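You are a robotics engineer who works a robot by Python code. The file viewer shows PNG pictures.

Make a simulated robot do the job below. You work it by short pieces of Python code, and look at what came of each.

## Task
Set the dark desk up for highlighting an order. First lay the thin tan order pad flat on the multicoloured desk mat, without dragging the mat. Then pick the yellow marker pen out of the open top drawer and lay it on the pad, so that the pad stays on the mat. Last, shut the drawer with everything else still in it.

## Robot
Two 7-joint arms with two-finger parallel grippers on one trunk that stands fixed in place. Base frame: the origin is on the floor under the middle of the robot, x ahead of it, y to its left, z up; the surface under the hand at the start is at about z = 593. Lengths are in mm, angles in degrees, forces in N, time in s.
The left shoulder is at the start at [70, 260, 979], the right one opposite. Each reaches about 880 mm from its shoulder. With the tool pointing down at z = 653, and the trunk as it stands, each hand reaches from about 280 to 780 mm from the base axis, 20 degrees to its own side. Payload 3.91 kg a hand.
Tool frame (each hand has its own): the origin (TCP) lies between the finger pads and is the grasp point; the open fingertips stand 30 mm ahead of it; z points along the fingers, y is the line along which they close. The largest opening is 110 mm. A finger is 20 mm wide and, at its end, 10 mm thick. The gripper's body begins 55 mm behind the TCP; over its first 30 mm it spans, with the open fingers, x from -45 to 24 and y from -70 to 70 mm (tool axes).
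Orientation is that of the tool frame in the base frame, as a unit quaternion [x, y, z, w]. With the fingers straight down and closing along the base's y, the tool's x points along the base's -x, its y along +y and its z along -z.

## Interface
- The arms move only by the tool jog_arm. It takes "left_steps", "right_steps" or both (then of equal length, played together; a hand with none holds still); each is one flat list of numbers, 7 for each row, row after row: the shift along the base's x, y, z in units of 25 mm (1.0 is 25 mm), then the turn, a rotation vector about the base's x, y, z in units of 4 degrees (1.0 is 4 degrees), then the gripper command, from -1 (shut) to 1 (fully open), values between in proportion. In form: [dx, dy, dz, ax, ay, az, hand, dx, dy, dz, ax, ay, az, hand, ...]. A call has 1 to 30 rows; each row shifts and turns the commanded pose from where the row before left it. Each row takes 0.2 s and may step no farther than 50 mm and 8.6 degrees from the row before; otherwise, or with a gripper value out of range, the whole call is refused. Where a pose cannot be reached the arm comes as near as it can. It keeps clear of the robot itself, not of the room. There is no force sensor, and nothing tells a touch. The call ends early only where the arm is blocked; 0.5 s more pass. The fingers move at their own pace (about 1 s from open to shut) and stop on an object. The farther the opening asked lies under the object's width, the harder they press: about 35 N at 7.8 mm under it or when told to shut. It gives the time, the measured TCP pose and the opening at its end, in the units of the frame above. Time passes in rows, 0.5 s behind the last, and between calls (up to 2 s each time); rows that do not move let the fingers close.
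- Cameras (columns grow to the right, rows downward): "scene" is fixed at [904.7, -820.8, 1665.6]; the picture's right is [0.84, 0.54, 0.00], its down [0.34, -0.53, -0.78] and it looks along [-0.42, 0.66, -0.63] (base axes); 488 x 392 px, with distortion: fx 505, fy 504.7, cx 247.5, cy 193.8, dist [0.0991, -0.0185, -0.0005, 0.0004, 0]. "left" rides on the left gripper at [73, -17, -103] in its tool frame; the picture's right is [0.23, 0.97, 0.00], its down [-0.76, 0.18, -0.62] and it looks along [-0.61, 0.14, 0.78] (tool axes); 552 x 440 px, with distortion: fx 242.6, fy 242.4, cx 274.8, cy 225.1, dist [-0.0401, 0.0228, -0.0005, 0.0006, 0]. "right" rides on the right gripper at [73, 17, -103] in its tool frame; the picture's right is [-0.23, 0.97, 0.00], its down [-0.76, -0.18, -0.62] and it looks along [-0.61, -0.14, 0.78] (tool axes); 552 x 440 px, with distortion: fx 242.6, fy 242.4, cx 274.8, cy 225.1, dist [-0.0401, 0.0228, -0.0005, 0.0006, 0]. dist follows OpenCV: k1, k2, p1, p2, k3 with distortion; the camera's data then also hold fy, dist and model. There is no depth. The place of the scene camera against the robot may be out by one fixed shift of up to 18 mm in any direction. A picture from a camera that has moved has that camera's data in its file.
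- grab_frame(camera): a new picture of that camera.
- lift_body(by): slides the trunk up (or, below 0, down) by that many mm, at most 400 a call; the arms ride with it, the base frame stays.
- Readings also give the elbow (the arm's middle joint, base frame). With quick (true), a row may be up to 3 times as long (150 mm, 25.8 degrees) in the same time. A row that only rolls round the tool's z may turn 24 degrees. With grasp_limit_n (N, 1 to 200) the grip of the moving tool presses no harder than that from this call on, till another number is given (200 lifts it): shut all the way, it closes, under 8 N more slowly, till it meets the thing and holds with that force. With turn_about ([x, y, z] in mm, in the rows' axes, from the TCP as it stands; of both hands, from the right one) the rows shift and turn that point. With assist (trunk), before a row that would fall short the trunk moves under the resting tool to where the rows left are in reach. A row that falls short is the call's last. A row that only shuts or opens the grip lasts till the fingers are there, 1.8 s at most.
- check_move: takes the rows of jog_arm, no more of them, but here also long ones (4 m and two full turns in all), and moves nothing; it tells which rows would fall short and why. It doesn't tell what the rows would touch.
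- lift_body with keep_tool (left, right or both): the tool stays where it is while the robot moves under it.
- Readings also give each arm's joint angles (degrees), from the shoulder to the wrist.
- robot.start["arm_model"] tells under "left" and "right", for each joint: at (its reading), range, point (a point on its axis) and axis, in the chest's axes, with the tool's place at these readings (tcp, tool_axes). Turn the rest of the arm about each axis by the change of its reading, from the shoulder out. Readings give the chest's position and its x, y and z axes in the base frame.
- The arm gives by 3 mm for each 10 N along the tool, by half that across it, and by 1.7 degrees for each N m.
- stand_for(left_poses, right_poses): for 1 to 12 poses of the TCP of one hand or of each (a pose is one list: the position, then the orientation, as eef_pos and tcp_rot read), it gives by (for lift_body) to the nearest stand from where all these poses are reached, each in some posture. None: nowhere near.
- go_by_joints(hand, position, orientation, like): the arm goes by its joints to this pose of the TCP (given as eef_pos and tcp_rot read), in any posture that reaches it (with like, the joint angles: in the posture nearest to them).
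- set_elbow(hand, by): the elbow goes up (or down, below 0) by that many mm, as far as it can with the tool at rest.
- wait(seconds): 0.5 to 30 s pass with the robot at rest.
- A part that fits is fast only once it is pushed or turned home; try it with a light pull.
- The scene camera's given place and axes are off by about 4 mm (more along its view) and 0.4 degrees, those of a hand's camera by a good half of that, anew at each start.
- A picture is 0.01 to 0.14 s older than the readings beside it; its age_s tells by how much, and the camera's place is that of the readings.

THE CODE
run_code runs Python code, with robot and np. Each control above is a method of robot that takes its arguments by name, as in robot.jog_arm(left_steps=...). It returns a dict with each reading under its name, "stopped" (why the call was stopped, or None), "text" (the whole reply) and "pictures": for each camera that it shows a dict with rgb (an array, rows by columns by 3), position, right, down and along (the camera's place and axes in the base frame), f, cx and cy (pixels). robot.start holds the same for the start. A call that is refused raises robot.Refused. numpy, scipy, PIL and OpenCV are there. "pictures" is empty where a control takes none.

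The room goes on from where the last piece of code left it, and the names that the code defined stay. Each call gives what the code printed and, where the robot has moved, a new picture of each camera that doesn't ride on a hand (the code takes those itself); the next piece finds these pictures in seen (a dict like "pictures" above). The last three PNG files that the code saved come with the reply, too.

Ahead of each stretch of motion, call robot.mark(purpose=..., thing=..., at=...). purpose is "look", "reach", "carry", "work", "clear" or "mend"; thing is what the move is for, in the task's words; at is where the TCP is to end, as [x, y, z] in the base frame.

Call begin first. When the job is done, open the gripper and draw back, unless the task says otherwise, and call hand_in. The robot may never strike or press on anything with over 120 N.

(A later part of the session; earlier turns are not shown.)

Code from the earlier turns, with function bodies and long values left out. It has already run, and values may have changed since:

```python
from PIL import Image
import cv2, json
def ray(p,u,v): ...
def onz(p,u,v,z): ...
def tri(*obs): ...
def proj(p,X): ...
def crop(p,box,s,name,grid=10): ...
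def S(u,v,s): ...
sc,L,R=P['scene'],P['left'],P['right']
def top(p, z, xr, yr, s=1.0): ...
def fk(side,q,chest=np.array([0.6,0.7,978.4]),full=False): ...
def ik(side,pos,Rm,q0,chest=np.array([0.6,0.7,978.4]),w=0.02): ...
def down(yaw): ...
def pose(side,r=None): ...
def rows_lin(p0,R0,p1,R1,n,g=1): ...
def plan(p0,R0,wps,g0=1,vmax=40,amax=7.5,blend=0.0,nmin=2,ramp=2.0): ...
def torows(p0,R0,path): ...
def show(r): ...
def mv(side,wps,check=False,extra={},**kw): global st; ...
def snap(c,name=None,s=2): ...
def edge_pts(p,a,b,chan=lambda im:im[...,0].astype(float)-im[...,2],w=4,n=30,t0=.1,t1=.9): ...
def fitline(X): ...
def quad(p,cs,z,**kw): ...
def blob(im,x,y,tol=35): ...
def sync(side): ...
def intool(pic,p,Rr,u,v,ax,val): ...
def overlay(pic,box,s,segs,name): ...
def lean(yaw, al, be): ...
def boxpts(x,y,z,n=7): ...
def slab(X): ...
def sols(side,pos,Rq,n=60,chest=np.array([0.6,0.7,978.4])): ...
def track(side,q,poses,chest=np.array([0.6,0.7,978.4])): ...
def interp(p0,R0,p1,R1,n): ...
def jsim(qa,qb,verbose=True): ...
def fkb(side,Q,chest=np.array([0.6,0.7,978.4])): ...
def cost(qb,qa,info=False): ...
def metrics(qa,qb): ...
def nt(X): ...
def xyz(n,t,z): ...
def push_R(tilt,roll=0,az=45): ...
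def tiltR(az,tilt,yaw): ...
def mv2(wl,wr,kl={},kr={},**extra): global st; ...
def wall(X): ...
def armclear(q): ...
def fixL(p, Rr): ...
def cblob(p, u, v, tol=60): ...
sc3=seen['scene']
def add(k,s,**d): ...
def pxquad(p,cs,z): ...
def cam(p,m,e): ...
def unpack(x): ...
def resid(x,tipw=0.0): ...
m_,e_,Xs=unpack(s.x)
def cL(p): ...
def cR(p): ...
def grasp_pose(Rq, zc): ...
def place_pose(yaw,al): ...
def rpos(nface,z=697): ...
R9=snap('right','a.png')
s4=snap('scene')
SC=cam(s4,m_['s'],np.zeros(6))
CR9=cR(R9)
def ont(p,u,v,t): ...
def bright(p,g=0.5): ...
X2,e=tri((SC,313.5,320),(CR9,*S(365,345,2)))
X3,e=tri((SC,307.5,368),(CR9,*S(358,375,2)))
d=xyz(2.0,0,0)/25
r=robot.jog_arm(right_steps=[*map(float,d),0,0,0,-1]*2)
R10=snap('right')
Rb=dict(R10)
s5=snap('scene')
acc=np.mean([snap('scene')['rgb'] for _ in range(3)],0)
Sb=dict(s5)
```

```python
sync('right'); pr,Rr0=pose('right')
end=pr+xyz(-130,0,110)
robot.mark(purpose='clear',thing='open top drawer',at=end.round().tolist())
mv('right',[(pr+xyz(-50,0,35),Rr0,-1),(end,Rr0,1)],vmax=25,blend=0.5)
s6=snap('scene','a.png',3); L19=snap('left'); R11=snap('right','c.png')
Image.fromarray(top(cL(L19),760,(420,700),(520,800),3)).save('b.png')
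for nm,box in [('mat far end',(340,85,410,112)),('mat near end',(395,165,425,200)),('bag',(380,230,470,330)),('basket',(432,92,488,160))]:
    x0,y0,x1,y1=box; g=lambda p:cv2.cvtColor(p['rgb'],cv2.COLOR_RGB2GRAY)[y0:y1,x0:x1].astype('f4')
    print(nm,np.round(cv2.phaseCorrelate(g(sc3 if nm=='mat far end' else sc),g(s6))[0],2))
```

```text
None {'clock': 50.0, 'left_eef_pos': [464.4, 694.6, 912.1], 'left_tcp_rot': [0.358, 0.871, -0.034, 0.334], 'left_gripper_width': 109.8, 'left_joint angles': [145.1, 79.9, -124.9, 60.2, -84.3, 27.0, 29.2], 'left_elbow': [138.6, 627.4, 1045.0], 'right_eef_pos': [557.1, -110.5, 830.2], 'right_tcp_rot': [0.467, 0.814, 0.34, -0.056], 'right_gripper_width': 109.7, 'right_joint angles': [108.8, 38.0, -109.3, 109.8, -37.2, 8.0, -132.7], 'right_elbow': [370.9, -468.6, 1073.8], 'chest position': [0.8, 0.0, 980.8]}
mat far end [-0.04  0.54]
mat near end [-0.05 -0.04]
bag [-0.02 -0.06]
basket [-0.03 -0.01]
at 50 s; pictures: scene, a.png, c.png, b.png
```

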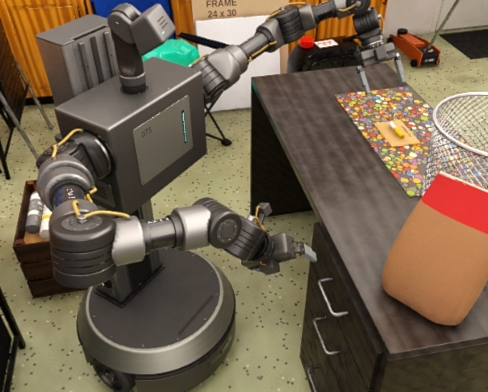

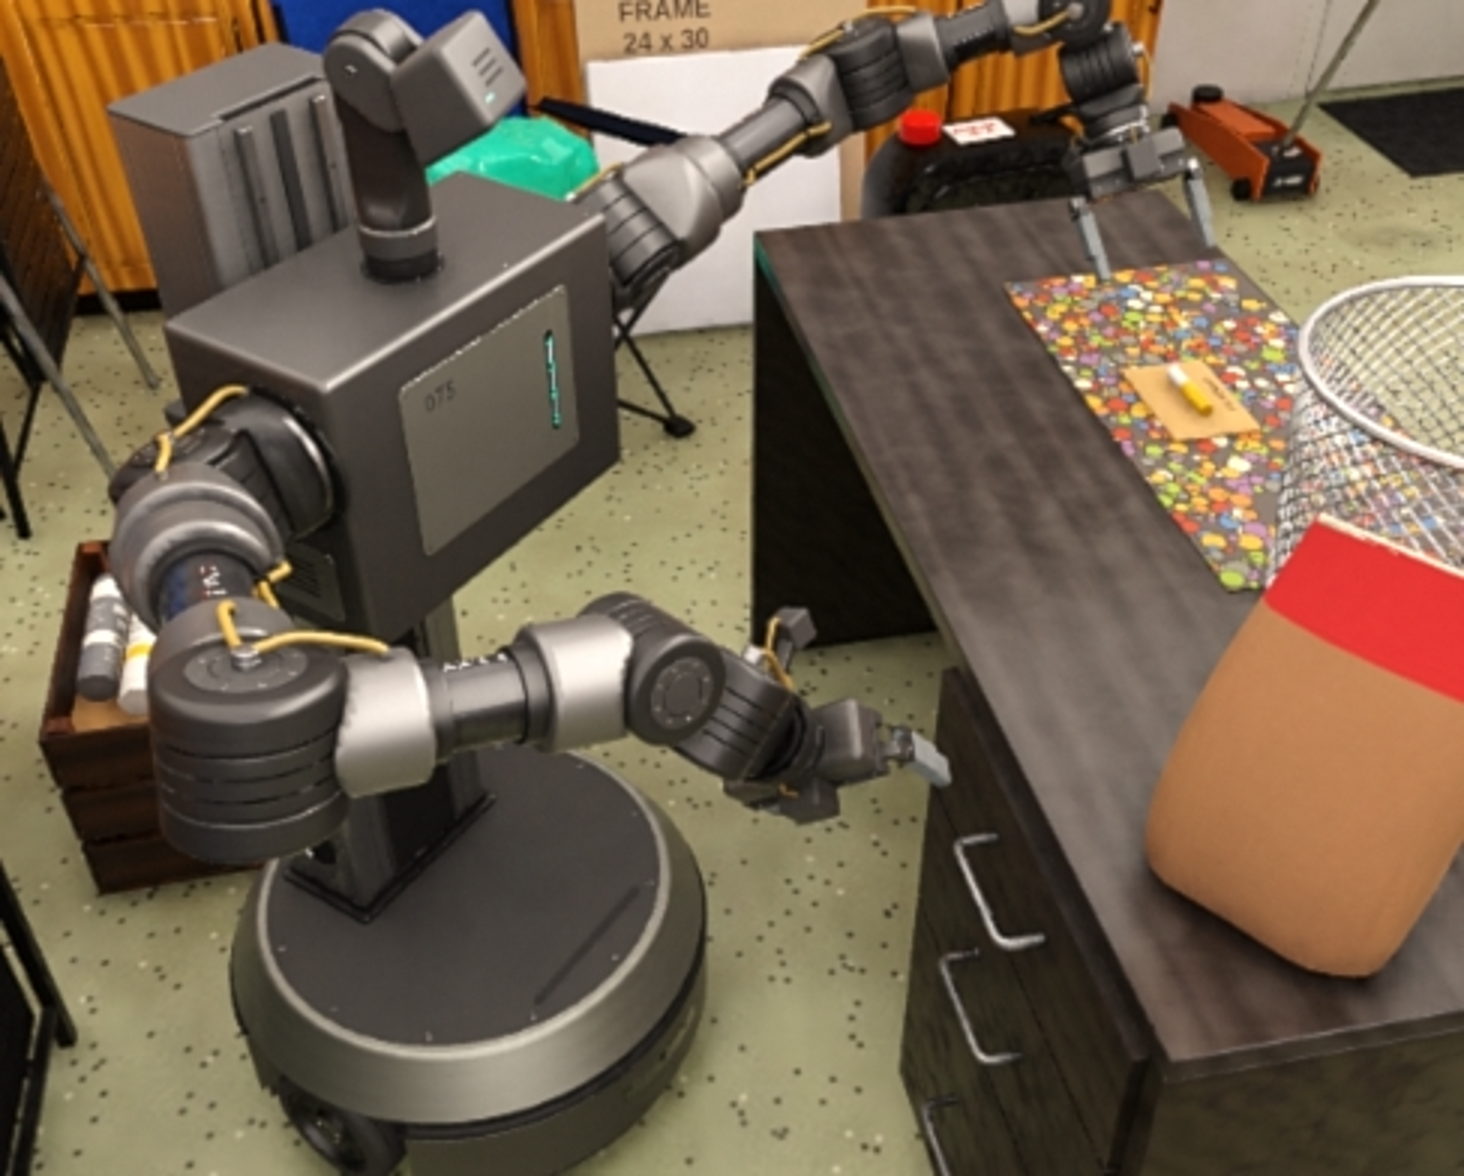

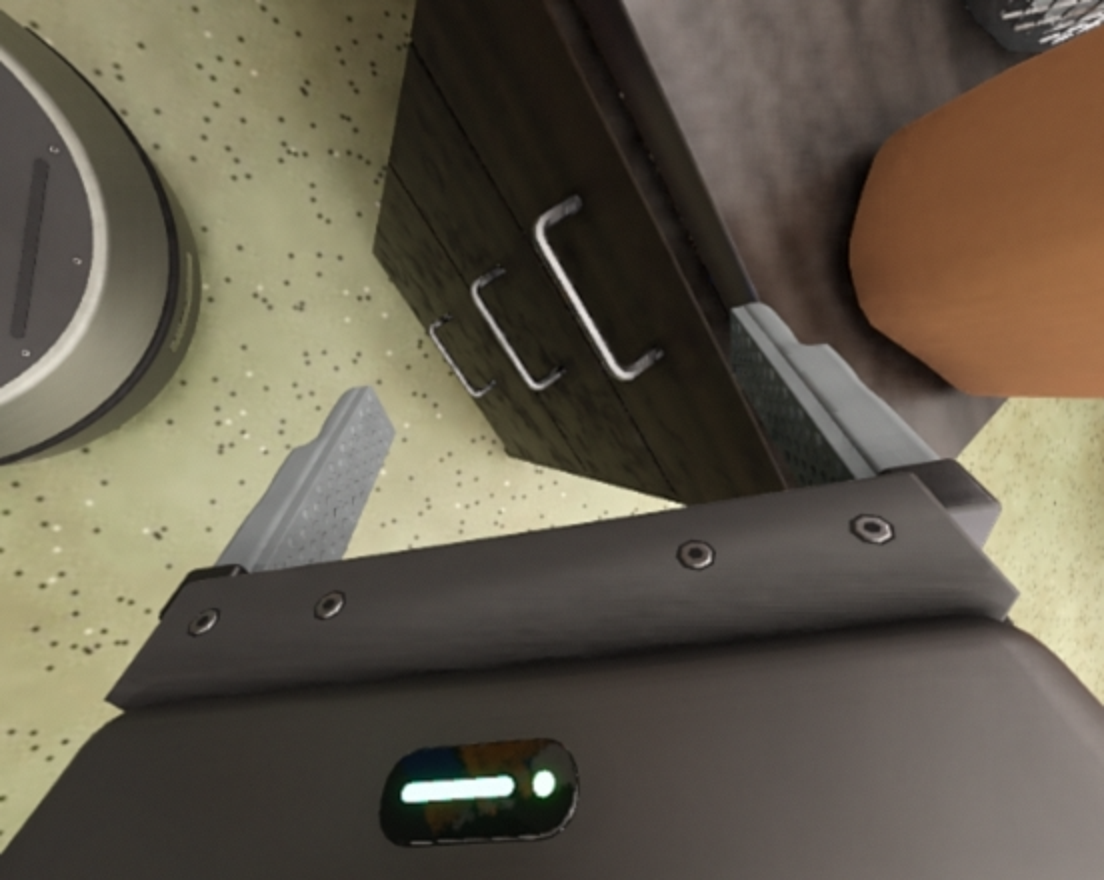

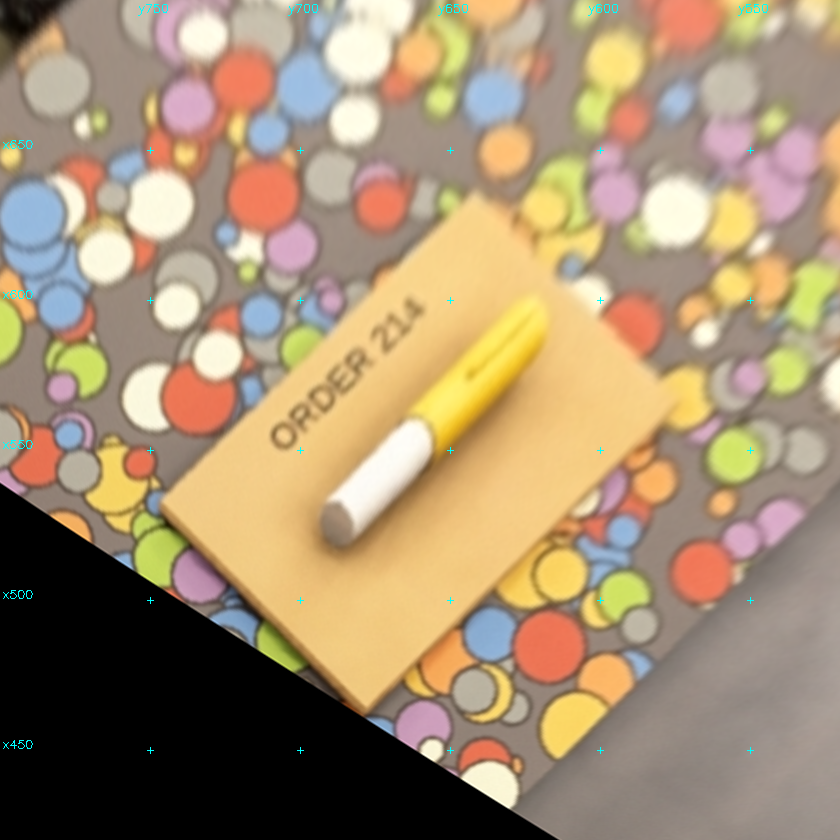

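Request:
hand_in()

```text
Handed in.
```

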